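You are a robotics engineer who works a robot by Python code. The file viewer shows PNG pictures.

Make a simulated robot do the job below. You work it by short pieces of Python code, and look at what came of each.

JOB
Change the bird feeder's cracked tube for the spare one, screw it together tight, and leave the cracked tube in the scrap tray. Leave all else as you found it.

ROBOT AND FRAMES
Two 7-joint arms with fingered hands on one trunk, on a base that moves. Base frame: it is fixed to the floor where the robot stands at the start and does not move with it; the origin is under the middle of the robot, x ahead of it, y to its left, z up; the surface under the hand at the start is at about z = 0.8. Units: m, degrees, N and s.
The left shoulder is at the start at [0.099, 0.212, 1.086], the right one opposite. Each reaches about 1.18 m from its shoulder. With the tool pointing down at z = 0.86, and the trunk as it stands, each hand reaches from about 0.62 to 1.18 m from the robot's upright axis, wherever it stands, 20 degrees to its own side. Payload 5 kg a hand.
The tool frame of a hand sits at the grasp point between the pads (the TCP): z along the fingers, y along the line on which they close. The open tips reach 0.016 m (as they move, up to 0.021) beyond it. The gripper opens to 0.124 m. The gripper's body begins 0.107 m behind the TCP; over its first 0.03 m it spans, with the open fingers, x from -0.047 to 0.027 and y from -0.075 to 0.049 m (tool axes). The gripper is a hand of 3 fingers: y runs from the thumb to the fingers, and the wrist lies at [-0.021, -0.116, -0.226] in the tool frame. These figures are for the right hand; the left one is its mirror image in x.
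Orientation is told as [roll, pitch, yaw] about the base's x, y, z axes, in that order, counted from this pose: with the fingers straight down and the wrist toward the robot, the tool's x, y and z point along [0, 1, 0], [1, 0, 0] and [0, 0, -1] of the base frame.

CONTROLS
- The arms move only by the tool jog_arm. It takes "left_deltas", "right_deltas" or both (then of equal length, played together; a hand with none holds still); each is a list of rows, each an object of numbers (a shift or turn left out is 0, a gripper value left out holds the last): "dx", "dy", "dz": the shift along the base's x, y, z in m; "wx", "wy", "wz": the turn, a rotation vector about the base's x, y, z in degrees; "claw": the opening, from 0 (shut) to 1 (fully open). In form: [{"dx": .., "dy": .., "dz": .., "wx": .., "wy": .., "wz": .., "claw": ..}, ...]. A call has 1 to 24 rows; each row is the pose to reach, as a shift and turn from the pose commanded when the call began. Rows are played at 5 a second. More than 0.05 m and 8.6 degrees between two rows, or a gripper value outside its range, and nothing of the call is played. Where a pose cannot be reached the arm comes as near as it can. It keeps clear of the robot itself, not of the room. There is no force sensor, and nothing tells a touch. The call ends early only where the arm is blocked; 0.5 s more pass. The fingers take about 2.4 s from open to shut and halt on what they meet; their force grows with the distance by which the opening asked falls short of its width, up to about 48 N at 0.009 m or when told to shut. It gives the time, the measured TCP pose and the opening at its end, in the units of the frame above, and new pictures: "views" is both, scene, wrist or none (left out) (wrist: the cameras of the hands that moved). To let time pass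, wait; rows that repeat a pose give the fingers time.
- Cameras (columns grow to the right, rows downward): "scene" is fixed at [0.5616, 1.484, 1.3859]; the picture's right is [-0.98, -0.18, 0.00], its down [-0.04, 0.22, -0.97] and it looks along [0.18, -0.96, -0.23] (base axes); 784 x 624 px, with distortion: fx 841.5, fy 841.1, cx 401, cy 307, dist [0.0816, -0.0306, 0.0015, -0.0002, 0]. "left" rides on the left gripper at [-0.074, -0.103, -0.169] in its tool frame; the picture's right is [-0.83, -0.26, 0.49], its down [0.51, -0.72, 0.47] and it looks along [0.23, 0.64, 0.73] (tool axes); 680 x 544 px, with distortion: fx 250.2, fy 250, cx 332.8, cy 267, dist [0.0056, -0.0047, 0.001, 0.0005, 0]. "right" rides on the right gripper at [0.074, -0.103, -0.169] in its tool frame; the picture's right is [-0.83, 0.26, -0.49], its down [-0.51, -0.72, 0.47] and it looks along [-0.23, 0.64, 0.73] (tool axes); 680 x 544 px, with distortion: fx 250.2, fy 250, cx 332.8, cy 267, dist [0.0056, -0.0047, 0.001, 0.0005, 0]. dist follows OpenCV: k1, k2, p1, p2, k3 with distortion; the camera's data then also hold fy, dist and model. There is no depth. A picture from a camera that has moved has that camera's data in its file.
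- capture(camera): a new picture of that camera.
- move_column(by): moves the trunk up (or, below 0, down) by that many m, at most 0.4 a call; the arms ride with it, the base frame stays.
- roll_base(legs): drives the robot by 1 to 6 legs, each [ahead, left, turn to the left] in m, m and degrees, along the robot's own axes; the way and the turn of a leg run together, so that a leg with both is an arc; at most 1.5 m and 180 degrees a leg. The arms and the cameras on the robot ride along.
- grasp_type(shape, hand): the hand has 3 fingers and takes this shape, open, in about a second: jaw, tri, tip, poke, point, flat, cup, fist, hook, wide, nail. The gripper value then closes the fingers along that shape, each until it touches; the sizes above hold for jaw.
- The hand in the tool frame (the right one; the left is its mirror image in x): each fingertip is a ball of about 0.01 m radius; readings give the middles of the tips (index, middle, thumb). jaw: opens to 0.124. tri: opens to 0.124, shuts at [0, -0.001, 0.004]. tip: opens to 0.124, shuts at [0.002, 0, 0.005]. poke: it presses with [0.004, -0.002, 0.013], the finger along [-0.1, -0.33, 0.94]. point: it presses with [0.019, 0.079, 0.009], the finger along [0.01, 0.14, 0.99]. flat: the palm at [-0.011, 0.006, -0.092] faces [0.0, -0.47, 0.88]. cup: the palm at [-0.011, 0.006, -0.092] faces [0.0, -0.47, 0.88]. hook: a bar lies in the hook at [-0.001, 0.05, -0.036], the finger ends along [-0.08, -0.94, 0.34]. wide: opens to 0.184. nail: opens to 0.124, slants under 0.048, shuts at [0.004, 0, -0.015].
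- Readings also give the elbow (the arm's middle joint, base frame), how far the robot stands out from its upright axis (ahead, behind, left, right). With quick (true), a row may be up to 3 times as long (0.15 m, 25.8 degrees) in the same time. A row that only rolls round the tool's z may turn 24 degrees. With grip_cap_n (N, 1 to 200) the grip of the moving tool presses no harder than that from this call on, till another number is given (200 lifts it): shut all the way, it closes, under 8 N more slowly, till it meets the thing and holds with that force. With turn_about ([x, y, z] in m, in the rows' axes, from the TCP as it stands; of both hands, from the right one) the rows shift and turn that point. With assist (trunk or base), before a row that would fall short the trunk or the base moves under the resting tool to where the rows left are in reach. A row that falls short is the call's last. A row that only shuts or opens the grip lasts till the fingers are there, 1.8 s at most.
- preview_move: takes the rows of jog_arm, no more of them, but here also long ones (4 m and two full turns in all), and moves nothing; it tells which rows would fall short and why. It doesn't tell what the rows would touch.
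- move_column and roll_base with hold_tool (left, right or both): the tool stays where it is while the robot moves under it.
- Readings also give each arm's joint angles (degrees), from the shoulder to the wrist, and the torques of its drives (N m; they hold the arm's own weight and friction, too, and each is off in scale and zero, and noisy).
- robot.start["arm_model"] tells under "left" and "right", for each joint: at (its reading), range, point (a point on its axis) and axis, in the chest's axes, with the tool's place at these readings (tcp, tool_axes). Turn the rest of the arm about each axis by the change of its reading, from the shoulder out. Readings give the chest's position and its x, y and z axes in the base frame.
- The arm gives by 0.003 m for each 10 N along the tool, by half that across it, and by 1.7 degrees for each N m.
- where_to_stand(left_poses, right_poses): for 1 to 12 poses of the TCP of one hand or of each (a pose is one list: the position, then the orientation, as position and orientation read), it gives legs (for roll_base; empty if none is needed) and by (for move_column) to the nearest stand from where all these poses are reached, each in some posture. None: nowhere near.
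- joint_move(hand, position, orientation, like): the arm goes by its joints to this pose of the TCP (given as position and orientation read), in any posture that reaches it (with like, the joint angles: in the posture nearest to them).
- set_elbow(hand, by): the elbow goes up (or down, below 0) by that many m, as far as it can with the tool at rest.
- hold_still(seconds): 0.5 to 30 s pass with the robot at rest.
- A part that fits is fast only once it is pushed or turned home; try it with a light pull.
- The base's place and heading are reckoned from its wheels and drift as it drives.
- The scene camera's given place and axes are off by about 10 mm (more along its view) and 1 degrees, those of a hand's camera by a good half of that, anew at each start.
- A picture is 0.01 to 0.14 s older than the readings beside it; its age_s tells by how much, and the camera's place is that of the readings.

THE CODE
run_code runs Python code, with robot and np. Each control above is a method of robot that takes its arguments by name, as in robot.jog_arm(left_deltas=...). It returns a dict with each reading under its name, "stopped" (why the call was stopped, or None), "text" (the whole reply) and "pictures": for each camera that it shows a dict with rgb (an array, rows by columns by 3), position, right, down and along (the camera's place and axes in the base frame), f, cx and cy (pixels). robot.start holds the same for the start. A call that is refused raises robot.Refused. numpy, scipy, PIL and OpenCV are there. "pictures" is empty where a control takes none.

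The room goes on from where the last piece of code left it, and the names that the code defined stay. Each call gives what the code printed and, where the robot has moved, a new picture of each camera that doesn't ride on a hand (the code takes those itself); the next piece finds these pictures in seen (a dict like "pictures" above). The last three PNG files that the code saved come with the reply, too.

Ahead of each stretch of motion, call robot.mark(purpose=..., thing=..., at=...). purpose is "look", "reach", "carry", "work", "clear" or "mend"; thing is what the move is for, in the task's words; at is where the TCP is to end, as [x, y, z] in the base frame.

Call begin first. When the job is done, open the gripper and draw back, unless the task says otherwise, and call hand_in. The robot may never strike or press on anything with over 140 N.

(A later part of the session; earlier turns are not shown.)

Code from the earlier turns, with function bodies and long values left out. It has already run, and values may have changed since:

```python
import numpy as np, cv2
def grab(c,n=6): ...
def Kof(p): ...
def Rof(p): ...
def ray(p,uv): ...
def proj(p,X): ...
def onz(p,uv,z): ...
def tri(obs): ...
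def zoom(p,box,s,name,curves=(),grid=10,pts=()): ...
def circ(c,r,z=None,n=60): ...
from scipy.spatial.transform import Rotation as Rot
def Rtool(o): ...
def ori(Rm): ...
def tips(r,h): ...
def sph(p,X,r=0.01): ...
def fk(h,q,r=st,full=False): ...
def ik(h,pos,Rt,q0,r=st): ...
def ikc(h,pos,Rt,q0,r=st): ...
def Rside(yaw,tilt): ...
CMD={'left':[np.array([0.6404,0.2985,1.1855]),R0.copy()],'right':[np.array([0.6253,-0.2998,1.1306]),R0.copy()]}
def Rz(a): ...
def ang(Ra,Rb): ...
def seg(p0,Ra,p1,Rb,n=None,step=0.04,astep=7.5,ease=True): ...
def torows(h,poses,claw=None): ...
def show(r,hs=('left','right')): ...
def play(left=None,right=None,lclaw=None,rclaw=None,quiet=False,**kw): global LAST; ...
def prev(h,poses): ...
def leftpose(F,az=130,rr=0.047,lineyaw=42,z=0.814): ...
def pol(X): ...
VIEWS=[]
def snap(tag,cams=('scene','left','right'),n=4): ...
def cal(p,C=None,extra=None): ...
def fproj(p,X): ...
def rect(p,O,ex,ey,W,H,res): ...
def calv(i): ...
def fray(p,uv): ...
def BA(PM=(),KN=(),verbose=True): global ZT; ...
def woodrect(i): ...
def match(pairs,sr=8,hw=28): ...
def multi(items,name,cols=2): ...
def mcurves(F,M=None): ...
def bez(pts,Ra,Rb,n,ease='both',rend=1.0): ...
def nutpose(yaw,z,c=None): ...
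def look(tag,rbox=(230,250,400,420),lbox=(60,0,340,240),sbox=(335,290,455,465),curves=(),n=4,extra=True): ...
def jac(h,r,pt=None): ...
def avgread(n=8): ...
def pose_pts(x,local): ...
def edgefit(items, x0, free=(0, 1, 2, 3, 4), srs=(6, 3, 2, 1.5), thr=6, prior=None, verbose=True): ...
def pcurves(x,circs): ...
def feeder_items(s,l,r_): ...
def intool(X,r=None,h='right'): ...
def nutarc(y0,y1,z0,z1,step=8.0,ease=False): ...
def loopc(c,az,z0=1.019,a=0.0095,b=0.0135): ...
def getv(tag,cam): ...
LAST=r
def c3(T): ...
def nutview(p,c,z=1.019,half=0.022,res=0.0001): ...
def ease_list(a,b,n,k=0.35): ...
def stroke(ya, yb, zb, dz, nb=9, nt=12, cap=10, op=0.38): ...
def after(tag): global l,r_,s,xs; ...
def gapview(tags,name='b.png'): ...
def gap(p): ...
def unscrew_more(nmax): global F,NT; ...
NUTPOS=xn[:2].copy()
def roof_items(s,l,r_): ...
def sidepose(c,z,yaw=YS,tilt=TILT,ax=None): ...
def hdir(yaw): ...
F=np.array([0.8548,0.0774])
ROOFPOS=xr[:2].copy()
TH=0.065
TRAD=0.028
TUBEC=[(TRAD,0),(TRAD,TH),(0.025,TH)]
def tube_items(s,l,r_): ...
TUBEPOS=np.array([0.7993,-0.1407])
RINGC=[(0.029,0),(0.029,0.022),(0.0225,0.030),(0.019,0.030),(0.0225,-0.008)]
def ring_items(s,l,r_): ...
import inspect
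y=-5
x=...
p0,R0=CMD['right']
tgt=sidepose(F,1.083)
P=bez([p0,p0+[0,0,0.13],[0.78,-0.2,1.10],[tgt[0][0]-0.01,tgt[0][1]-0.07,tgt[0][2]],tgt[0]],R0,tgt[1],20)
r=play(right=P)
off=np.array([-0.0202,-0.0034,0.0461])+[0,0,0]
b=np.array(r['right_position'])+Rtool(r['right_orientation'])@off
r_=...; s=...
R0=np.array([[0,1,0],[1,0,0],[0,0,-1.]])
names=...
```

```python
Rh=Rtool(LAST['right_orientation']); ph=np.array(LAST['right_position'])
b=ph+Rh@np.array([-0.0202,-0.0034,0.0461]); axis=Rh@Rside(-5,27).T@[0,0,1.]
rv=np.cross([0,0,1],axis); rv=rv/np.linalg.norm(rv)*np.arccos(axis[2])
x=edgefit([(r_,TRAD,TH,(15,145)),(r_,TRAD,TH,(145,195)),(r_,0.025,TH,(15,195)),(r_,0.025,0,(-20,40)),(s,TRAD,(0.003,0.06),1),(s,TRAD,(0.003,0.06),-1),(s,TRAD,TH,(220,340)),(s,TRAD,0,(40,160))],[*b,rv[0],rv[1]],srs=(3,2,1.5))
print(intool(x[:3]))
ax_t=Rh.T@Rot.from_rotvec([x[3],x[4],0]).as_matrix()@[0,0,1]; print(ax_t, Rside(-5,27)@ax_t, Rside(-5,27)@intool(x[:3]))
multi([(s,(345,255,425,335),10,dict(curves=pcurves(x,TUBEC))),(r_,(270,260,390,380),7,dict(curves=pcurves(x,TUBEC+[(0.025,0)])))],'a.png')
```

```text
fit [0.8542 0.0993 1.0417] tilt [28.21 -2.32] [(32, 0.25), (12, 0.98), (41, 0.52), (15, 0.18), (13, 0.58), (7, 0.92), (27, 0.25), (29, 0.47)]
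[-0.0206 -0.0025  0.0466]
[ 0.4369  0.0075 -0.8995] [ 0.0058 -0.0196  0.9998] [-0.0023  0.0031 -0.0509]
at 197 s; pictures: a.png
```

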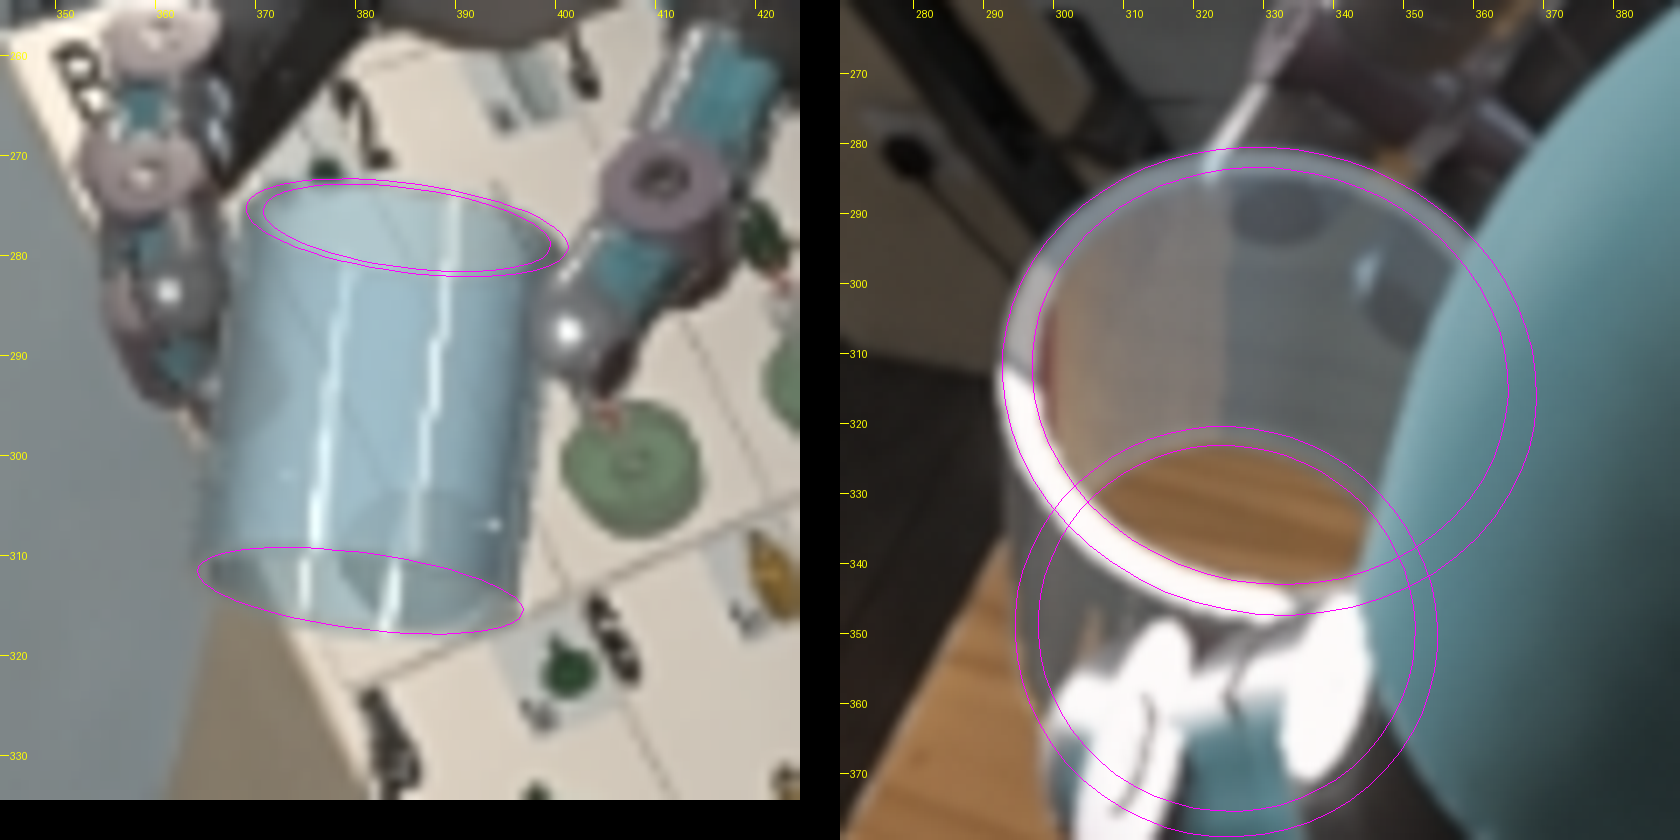

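```python
OFFB=np.array([-0.0023,0.0031,-0.0509]); RS=Rside(-5,27)
def tubepose(zb,c=None): 
    c=F if c is None else c
    return np.array([c[0],c[1],zb])-OFFB,RS
pa,Ra_=CMD['right']
robot.mark(purpose='mend',thing='spare tube',at=[float(v) for v in tubepose(1.026)[0]])
P1=bez([pa,tubepose(1.026)[0]],Ra_,RS,5,ease='no')
print([round(float((p+Rm@np.array([-0.0206,-0.0025,0.0466]))[2]),4) for p,Rm in P1])
r=play(right=P1)
robot.mark(purpose='carry',thing='spare tube',at=[float(v) for v in tubepose(0.811)[0]])
P2=seg(CMD['right'][0],RS,tubepose(0.832)[0],RS,n=10)
r=play(right=P2)
b=np.array(r['right_position'])+Rtool(r['right_orientation'])@np.array([-0.0206,-0.0025,0.0466]); print(b)
s,l,r_=look('c4',rbox=(260,240,420,400),sbox=(335,360,455,465),lbox=(180,80,360,240),curves=pcurves([*b,0,0],TUBEC)+[np.array([[*F,0.811],[*F,1.0145]]),circ(F,0.0225,0.819)])
```

```text
[1.0374, 1.0339, 1.0308, 1.0282, 1.026]
t 198.2 stopped None
right [0.8575, 0.0752, 1.0788] [27.0, -0.1, -4.9] w 0.0474 err mm [0.4 0.9 1.9] errdeg [-0.  -0.1  0.1]
   q [129.9, 29.3, -97.5, 93.7, -113.0, 53.8, -90.9] tq [45.91, -0.11, 19.61, -2.76, -1.05, -0.98, -0.05] elbow [0.5053, -0.4154, 1.2856]
   tips [[0.008, 0.0351, 0.0055], [-0.0157, 0.0315, 0.0055], [0.0006, -0.0375, 0.004]]
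t 200.6 stopped None
right [0.8569, 0.0763, 0.8831] [27.0, -0.1, -4.9] w 0.0482 err mm [-0.2  2.   0.2] errdeg [-0.  -0.1  0.1]
   q [116.8, 28.2, -102.5, 92.1, -130.8, 45.4, -81.8] tq [46.48, 0.59, 19.86, 0.32, -1.0, -0.81, -0.07] elbow [0.5152, -0.4076, 1.1815]
   tips [[0.0078, 0.033, 0.0048], [-0.0144, 0.0316, 0.0036], [0.0006, -0.0375, 0.004]]
[0.8547 0.0793 0.8322]
at 201 s; pictures: scene, a.png, l.png
```

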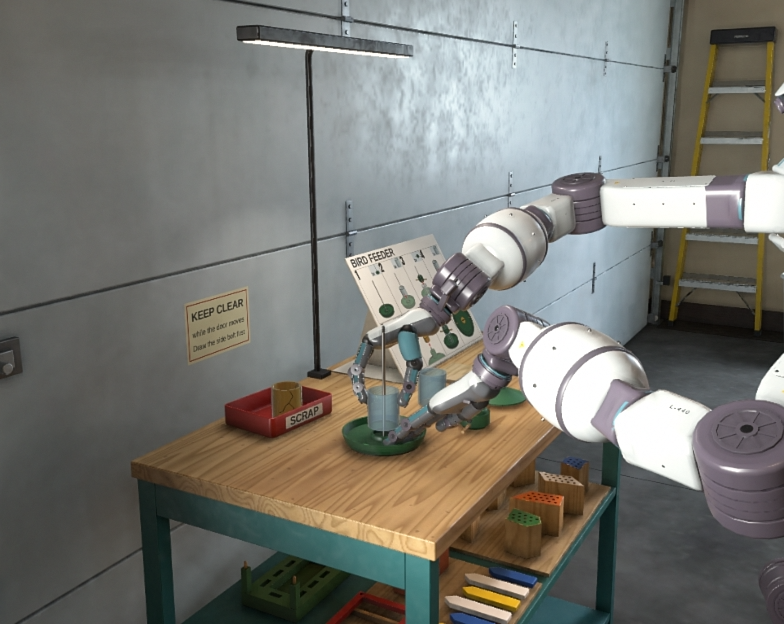

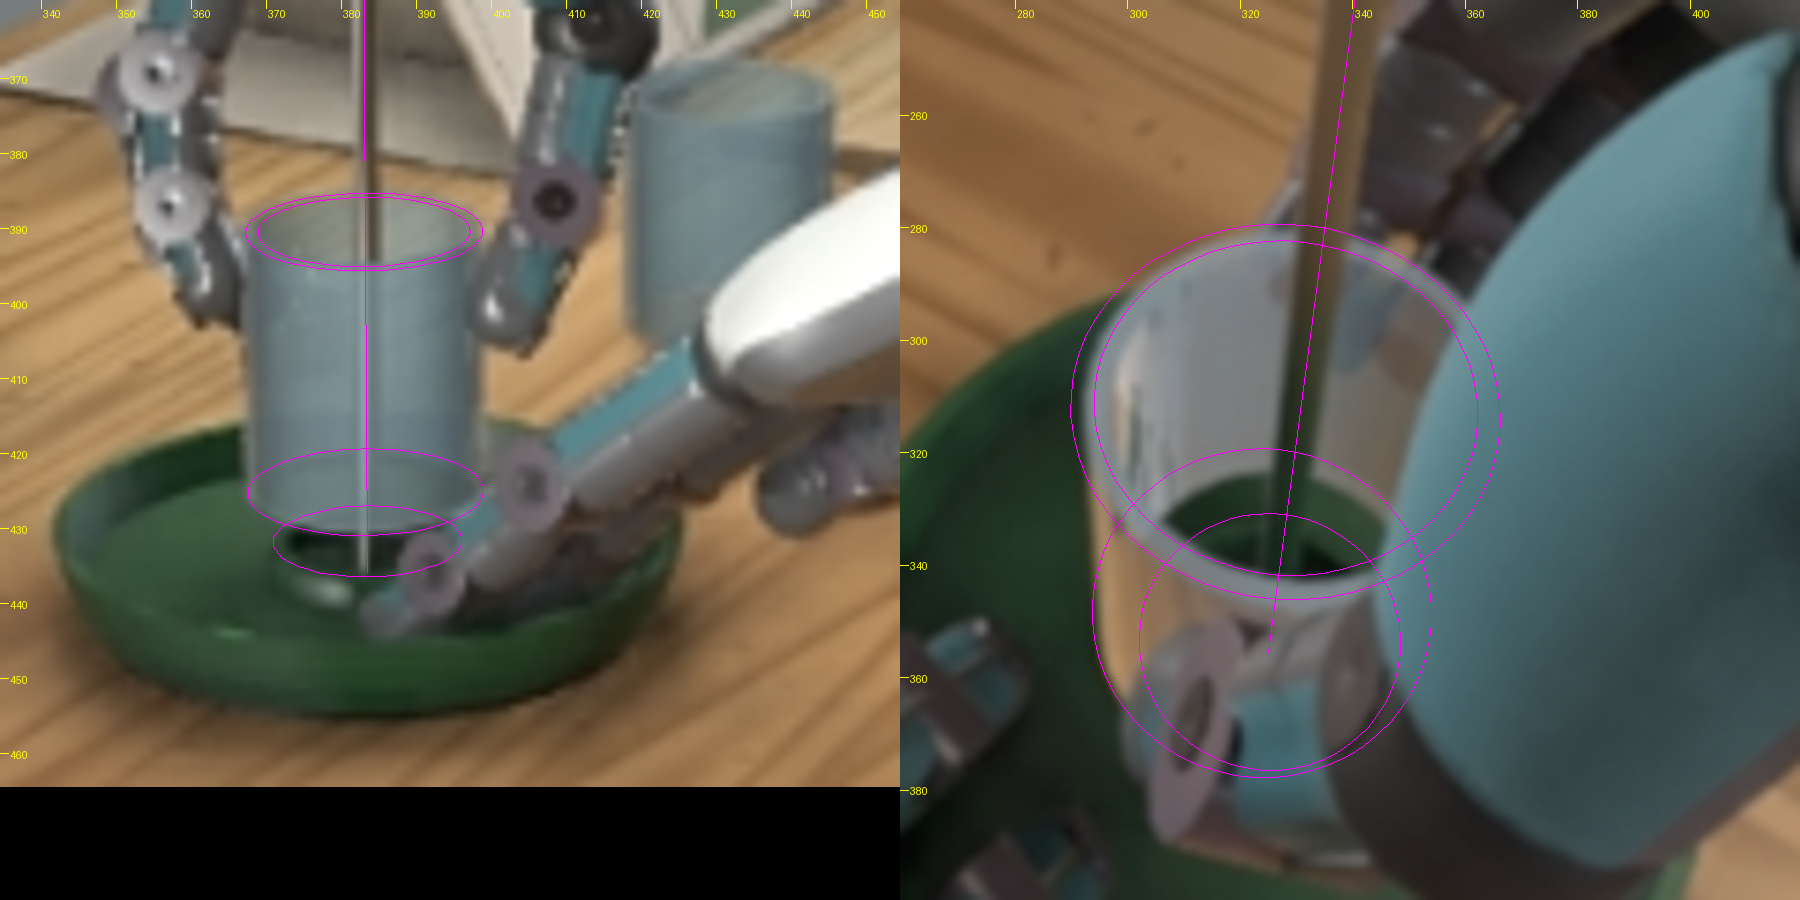

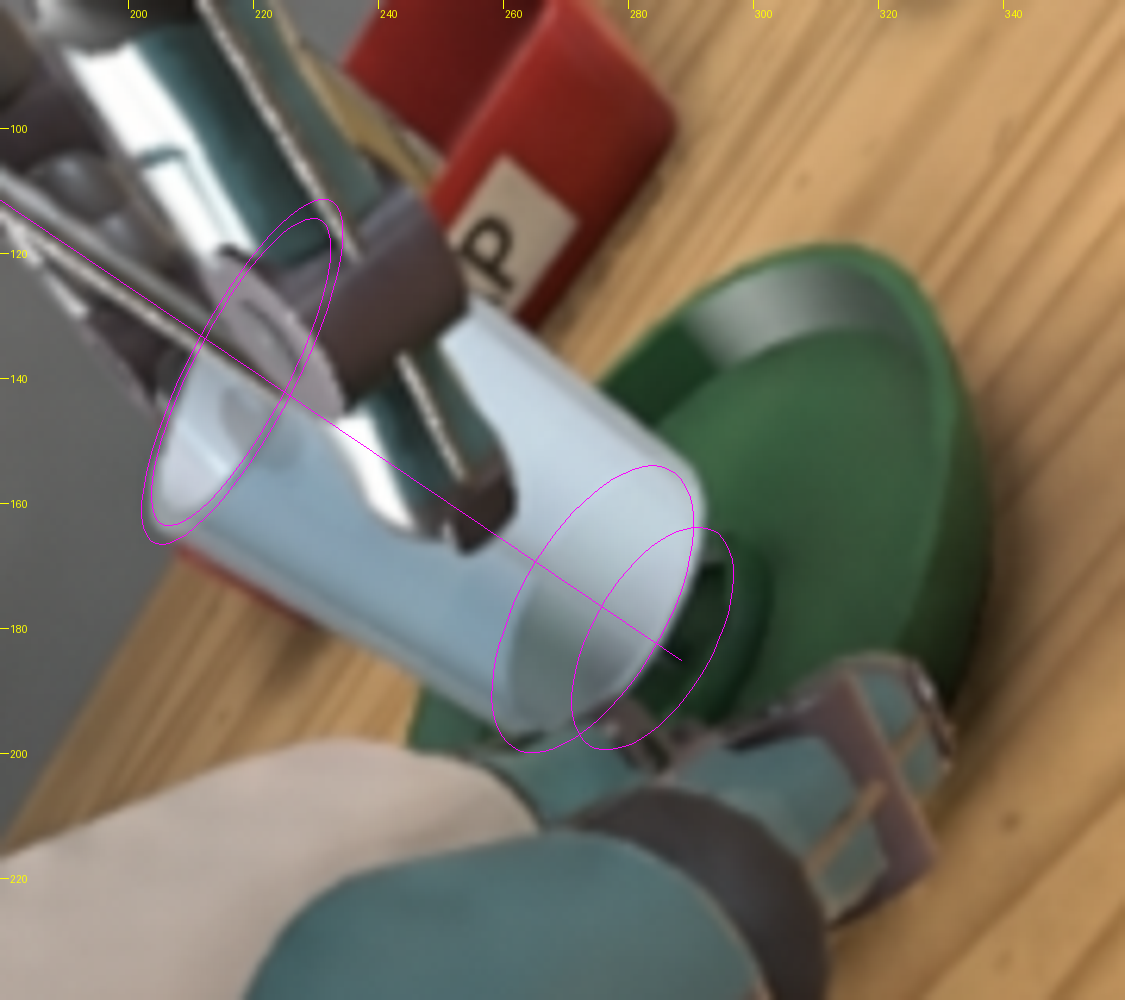

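```python
P2=seg(CMD['right'][0],RS,tubepose(0.809)[0],RS,n=5)
r=play(right=P2)
b=np.array(r['right_position'])+Rtool(r['right_orientation'])@np.array([-0.0206,-0.0025,0.0466]); print(b)
s,l,r_=look('c5',rbox=(260,240,420,400),sbox=(335,360,455,465),lbox=(180,80,360,240),curves=pcurves([*F,0.811,0,0],TUBEC)+[np.array([[*F,0.811],[*F,1.0145]])])
```

```text
t 201.9 stopped None
right [0.8576, 0.0754, 0.8628] [27.0, -0.2, -4.9] w 0.0484 err mm [0.5 1.1 2.9] errdeg [-0.  -0.2  0.1]
   q [115.0, 27.9, -102.6, 91.2, -132.7, 44.5, -81.2] tq [42.93, 0.22, 16.99, 0.18, -0.85, -0.42, -0.14] elbow [0.5116, -0.4075, 1.1663]
   tips [[0.0078, 0.033, 0.0048], [-0.0149, 0.0307, 0.0034], [0.0006, -0.0375, 0.004]]
[0.8555 0.0784 0.8119]
at 202 s; pictures: scene, a.png, l.png
```

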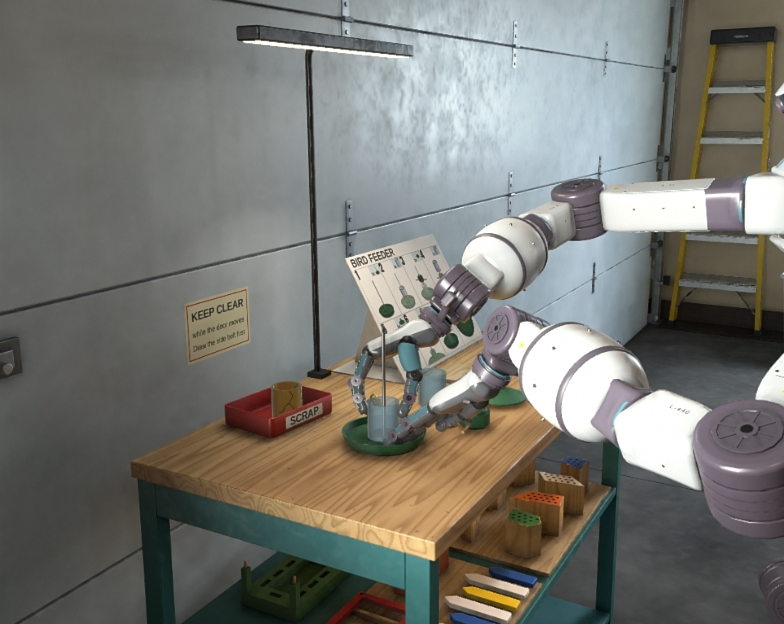

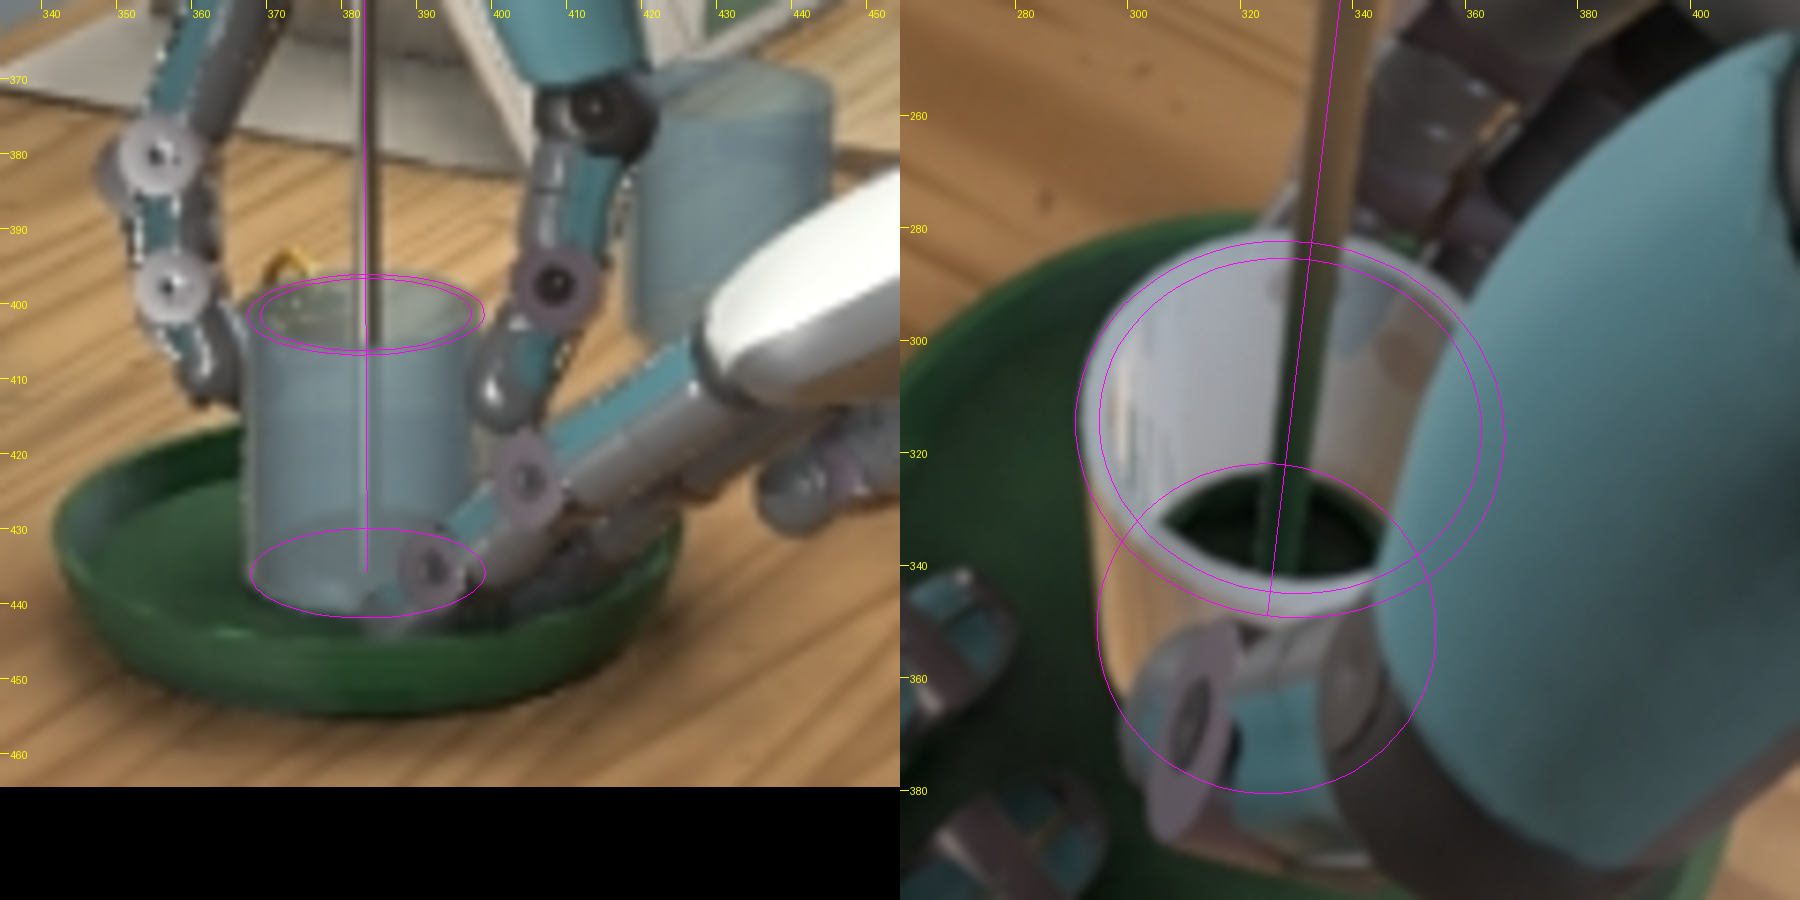

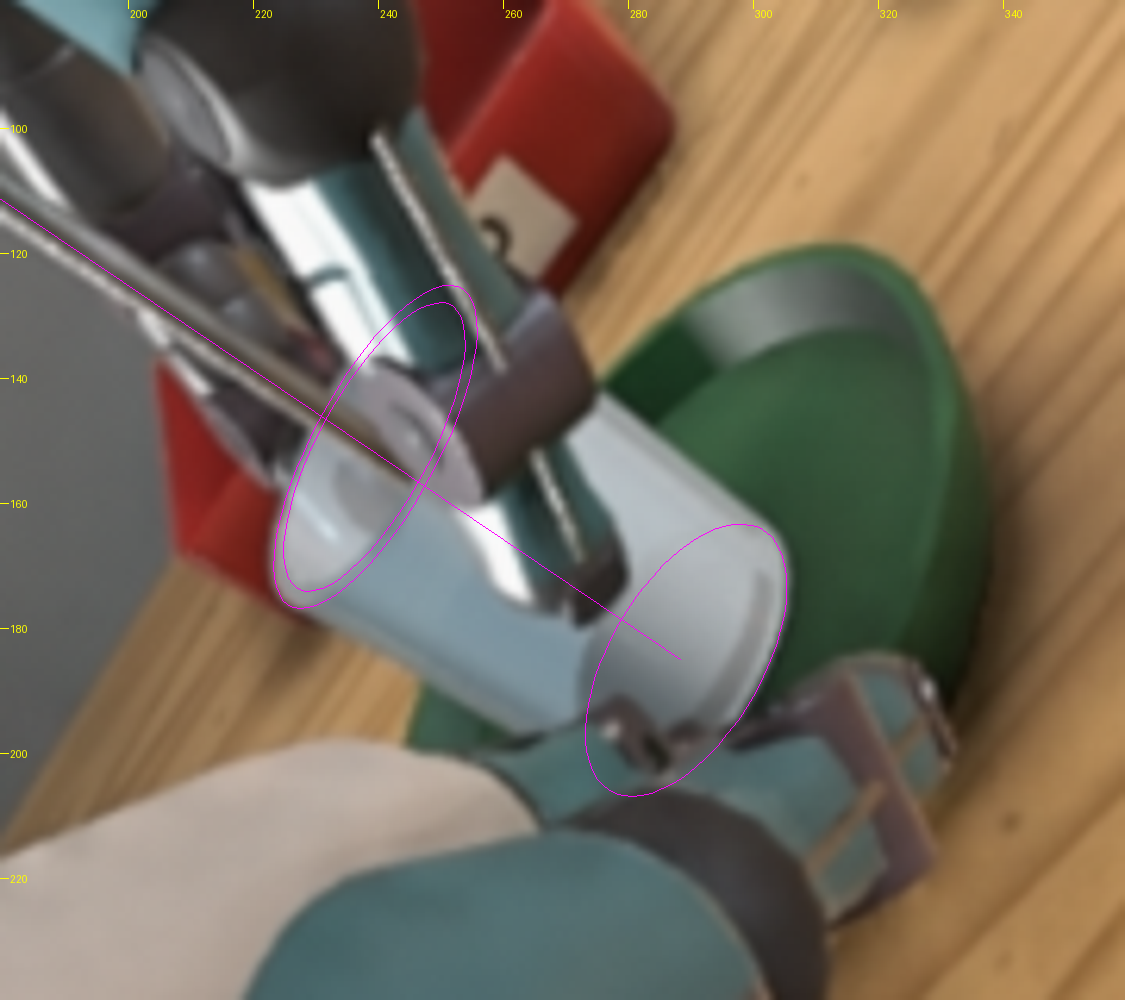

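```python
print([ (v['tag']) for v in VIEWS if v['cam']=='left'][-25:])
xr0=[0.702,-0.0275,0.8083,0,0]
l1=getv('c1','left'); s1=getv('c1','scene'); r1=getv('c1','right')
xr=edgefit([(l,0.029,(0.002,0.02),-1),(l,0.029,(0.002,0.02),1),(l,0.029,0.022,(95,140)),(l,0.029,0,(95,150)),(l,0.029,0,(215,250)),(l,0.019,0.030,(0,360)),(s,0.029,0,(60,160)),(s,0.029,(0.002,0.01),1)],xr0,free=(0,1),srs=(4,2,1.5))
cv=pcurves(xr,RINGC)
d76=np.array([np.cos(np.radians(76)),np.sin(np.radians(76)),0])
cv.append(np.array([xr[:3]+[0,0,0.004]-0.075*d76,xr[:3]+[0,0,0.004]+0.075*d76]))
multi([(l,(385,0,545,175),5,dict(curves=cv,grid=20)),(s,(440,385,520,445),10,dict(curves=cv)),(r1,(0,260,100,380),7,dict(curves=cv,grid=20)),(r_,(100,380,500,544),2.2,dict(curves=cv,grid=20))],'a.png')
```

```text
['turn15', 'turn16', 'nutoff', 'nutdown', 'nutleft', 'atroof', 'rooflift', 'roofoff', 'roofdown', 'attube', 'tubelift', 'tubedown', 'atring', 'ringlift', 'ringdown', 'ringleft', 'atcracked', 'crackedlift', 'intray', 'atspare', 'c1', 'c2', 'c3', 'c4', 'c5']
fit [ 0.702  -0.0275  0.8083] tilt [0. 0.] [(14, 0.11), (14, 0.27), (5, 0.8), (14, 0.26), (2, 0.78), (40, 0.43), (11, 0.35), (14, 0.25)]
at 202 s; pictures: a.png
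```

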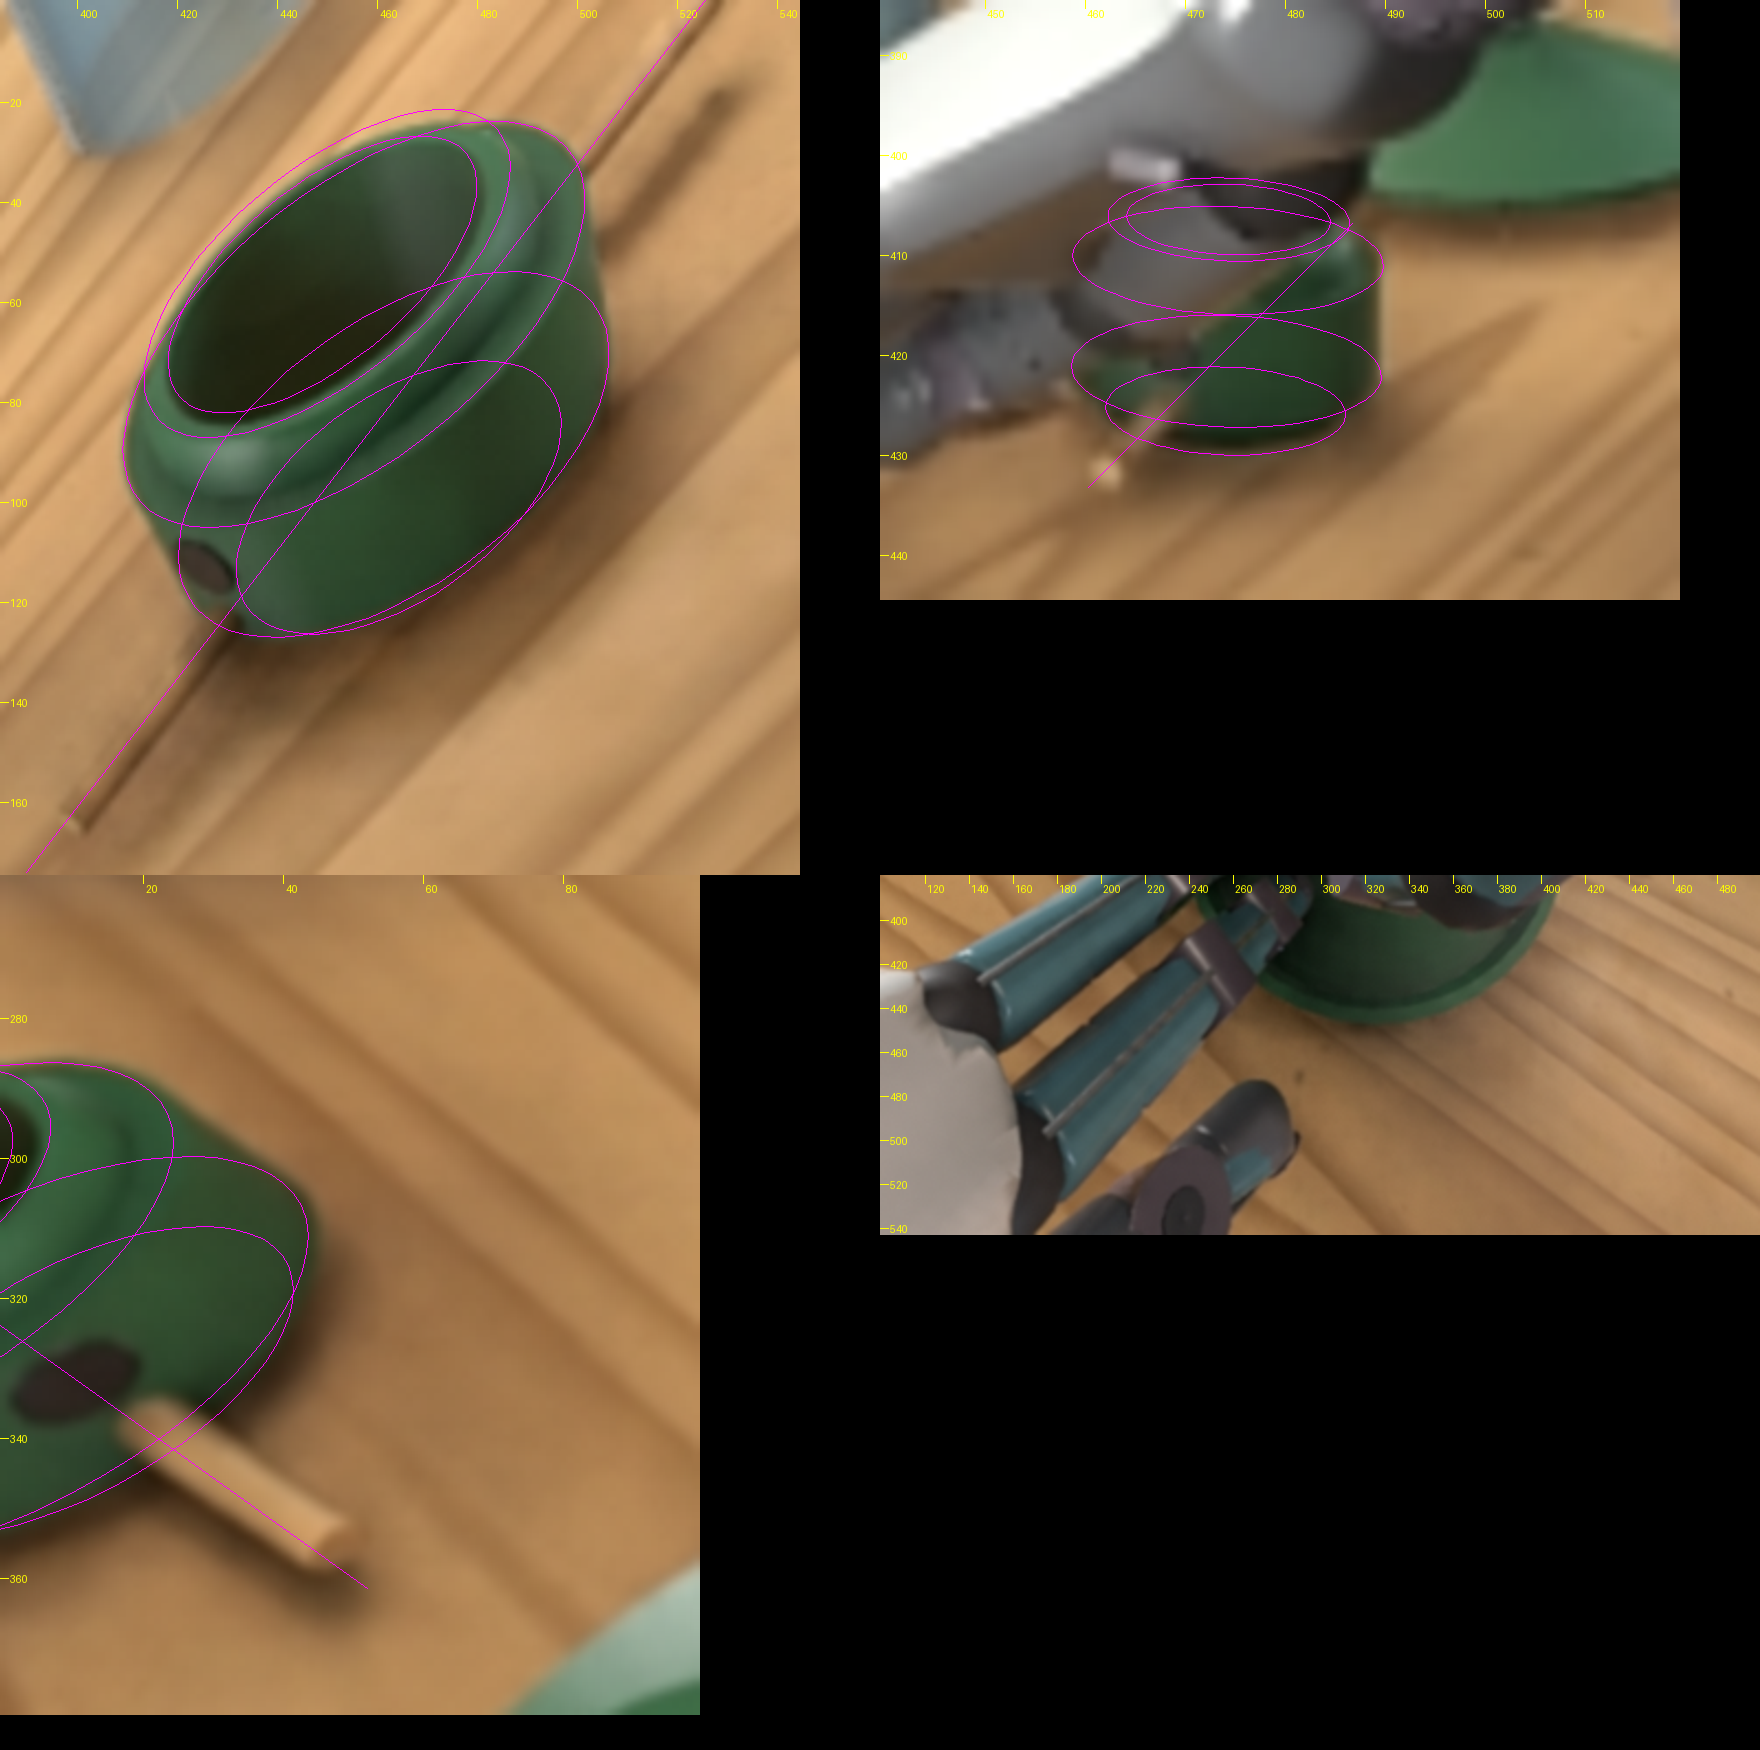

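```python
RINGPOS=np.array([0.702,-0.0275])
def tipsat(pose,claw):
    h=0.0105+0.0615*claw
    return pose[0]+np.array([[0.009,h,0.004],[-0.016,h,0.005],[0,-h,0.003],[0.009,h+0.01,-0.025],[-0.016,h+0.01,-0.025],[0,-h-0.012,-0.025]])@pose[1].T
def cyl_d(X,c,r,z0,z1):
    a=np.hypot(X[:,0]-c[0],X[:,1]-c[1])-r; b=np.maximum(z0-X[:,2],X[:,2]-z1)
    return np.where((a>0)&(b>0),np.hypot(a,b),np.maximum(a,b))-0.0105
def clear(P,claw,obs):
    out={}
    PP=[]
    for a,b in zip(P[:-1],P[1:]):
        for t in np.linspace(0,1,5): PP.append((a[0]*(1-t)+b[0]*t,b[1]))
    for n,o in obs.items(): out[n]=round(float(min(cyl_d(tipsat(p,claw),*o).min() for p in PP))*1000,1)
    return out
lt=tips(LAST,'left'); print(lt)
OBS=dict(low=(F,0.028,0.8,0.877),rod=(F,0.003,0.8,1.015),dish=(F,0.076,0.8,0.823),ring=(RINGPOS,0.029,0.8,0.838),up=(TUBEPOS,0.028,0.8,0.866),lthumb=(lt[2],0.015,0.8,0.86),nut=(NUTPOS,0.015,0.8,0.833),roof=(ROOFPOS,0.055,0.8,0.83))
pa=CMD['right'][0]+[0,0,0.002]
g_=np.array([0.7035,-0.031,0.8245])
P=bez([pa,pa+[0,-0.13,0.02],[0.72,-0.04,0.93],g_+[-0.005,0,0.085],g_+[0,0,0.04],g_],RS,RS,16)
print(np.round([p for p,_ in P],3)); print(clear([(pa,RS)]+P,0.68,OBS)); prev('right',P)
multi([(getv('ringlift','right'),(260,240,420,400),5),(getv('ringdown','right'),(260,240,420,400),5),(getv('ringlift','scene'),(335,340,435,440),8),(getv('ringlift','left'),(150,60,330,230),4.5)],'a.png')
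```

```text
[[0.8108 0.104  0.8177]
 [0.8372 0.1263 0.8178]
 [0.7505 0.0909 0.842 ]]
[[ 0.857  0.067  0.863]
 [ 0.855  0.049  0.867]
 [ 0.847  0.026  0.873]
 [ 0.832  0.003  0.881]
 [ 0.81  -0.015  0.89 ]
 [ 0.784 -0.027  0.898]
 [ 0.758 -0.033  0.902]
 [ 0.736 -0.034  0.9  ]
 [ 0.72  -0.034  0.894]
 [ 0.71  -0.033  0.883]
 [ 0.705 -0.032  0.87 ]
 [ 0.704 -0.031  0.856]
 [ 0.703 -0.031  0.843]
 [ 0.703 -0.031  0.833]
 [ 0.703 -0.031  0.827]
 [ 0.704 -0.031  0.824]]
{'low': 11.3, 'rod': 36.3, 'dish': 16.7, 'ring': 11.1, 'up': 47.9, 'lthumb': 29.7, 'nut': 63.8, 'roof': 81.3}
every row is in reach
right fingertips at the last pose, as now bent (base frame): [[0.737, -0.024, 0.824], [0.733, -0.045, 0.815], [0.666, -0.026, 0.822]]
at 202 s; pictures: scene, a.png
```

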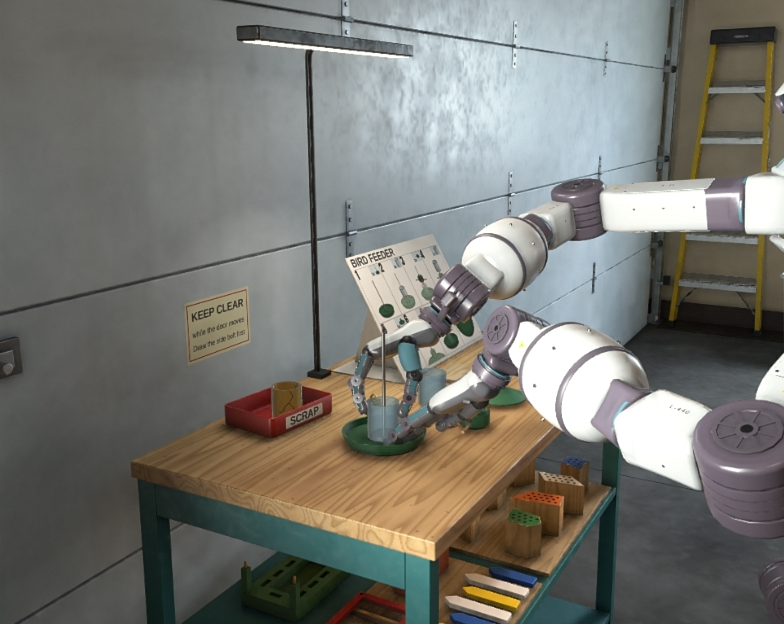

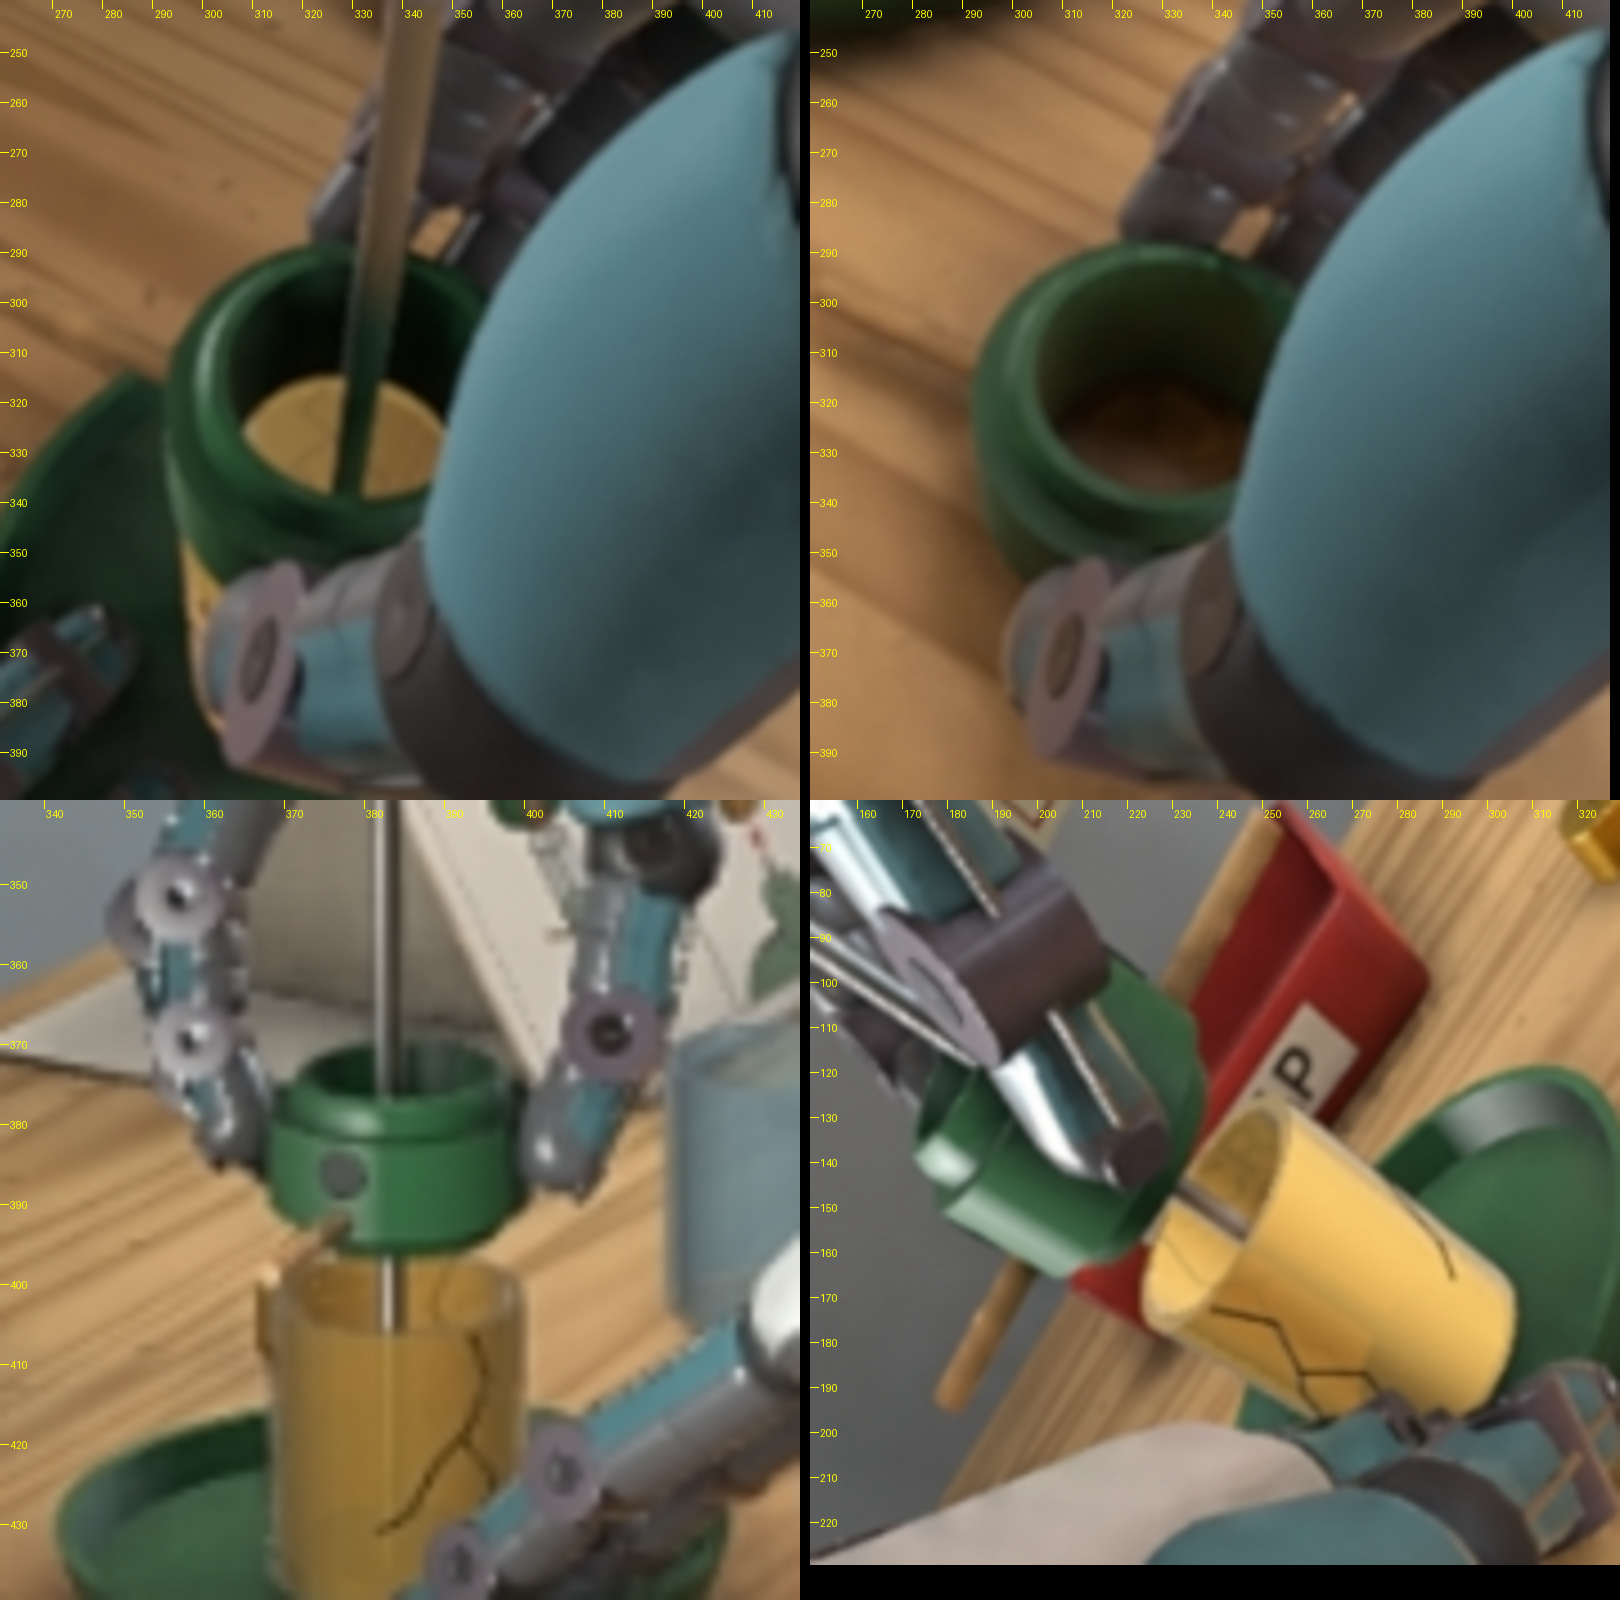

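```python
robot.mark(purpose='clear',thing='spare tube',at=[float(v) for v in pa])
r=play(right=[(pa,RS)]*2,rclaw=[0.52,0.66],quiet=True)
robot.mark(purpose='reach',thing='perch ring',at=[float(v) for v in g_])
r=play(right=P,rclaw=0.66)
s,l,r_=look('c6',rbox=(250,240,420,420),sbox=(335,360,515,465),lbox=(200,0,560,240),curves=pcurves([*F,0.8118,0,0],TUBEC)+pcurves(xr,RINGC))
```

```text
t 207.6 stopped None
right [0.7035, -0.0298, 0.8238] [27.0, -0.1, -5.0] w 0.0821 err mm [ 0.   1.2 -0.7] errdeg [-0.  -0.1  0. ]
   q [110.5, 46.7, -104.9, 117.1, -148.7, 49.4, -70.8] tq [35.56, 1.76, 17.36, 3.63, -1.01, -0.62, -0.09] elbow [0.427, -0.5391, 1.1458]
   tips [[0.0088, 0.051, 0.0048], [-0.015, 0.0511, 0.0051], [0.0, -0.052, 0.0041]]
at 208 s; pictures: scene, a.png, l.png
```

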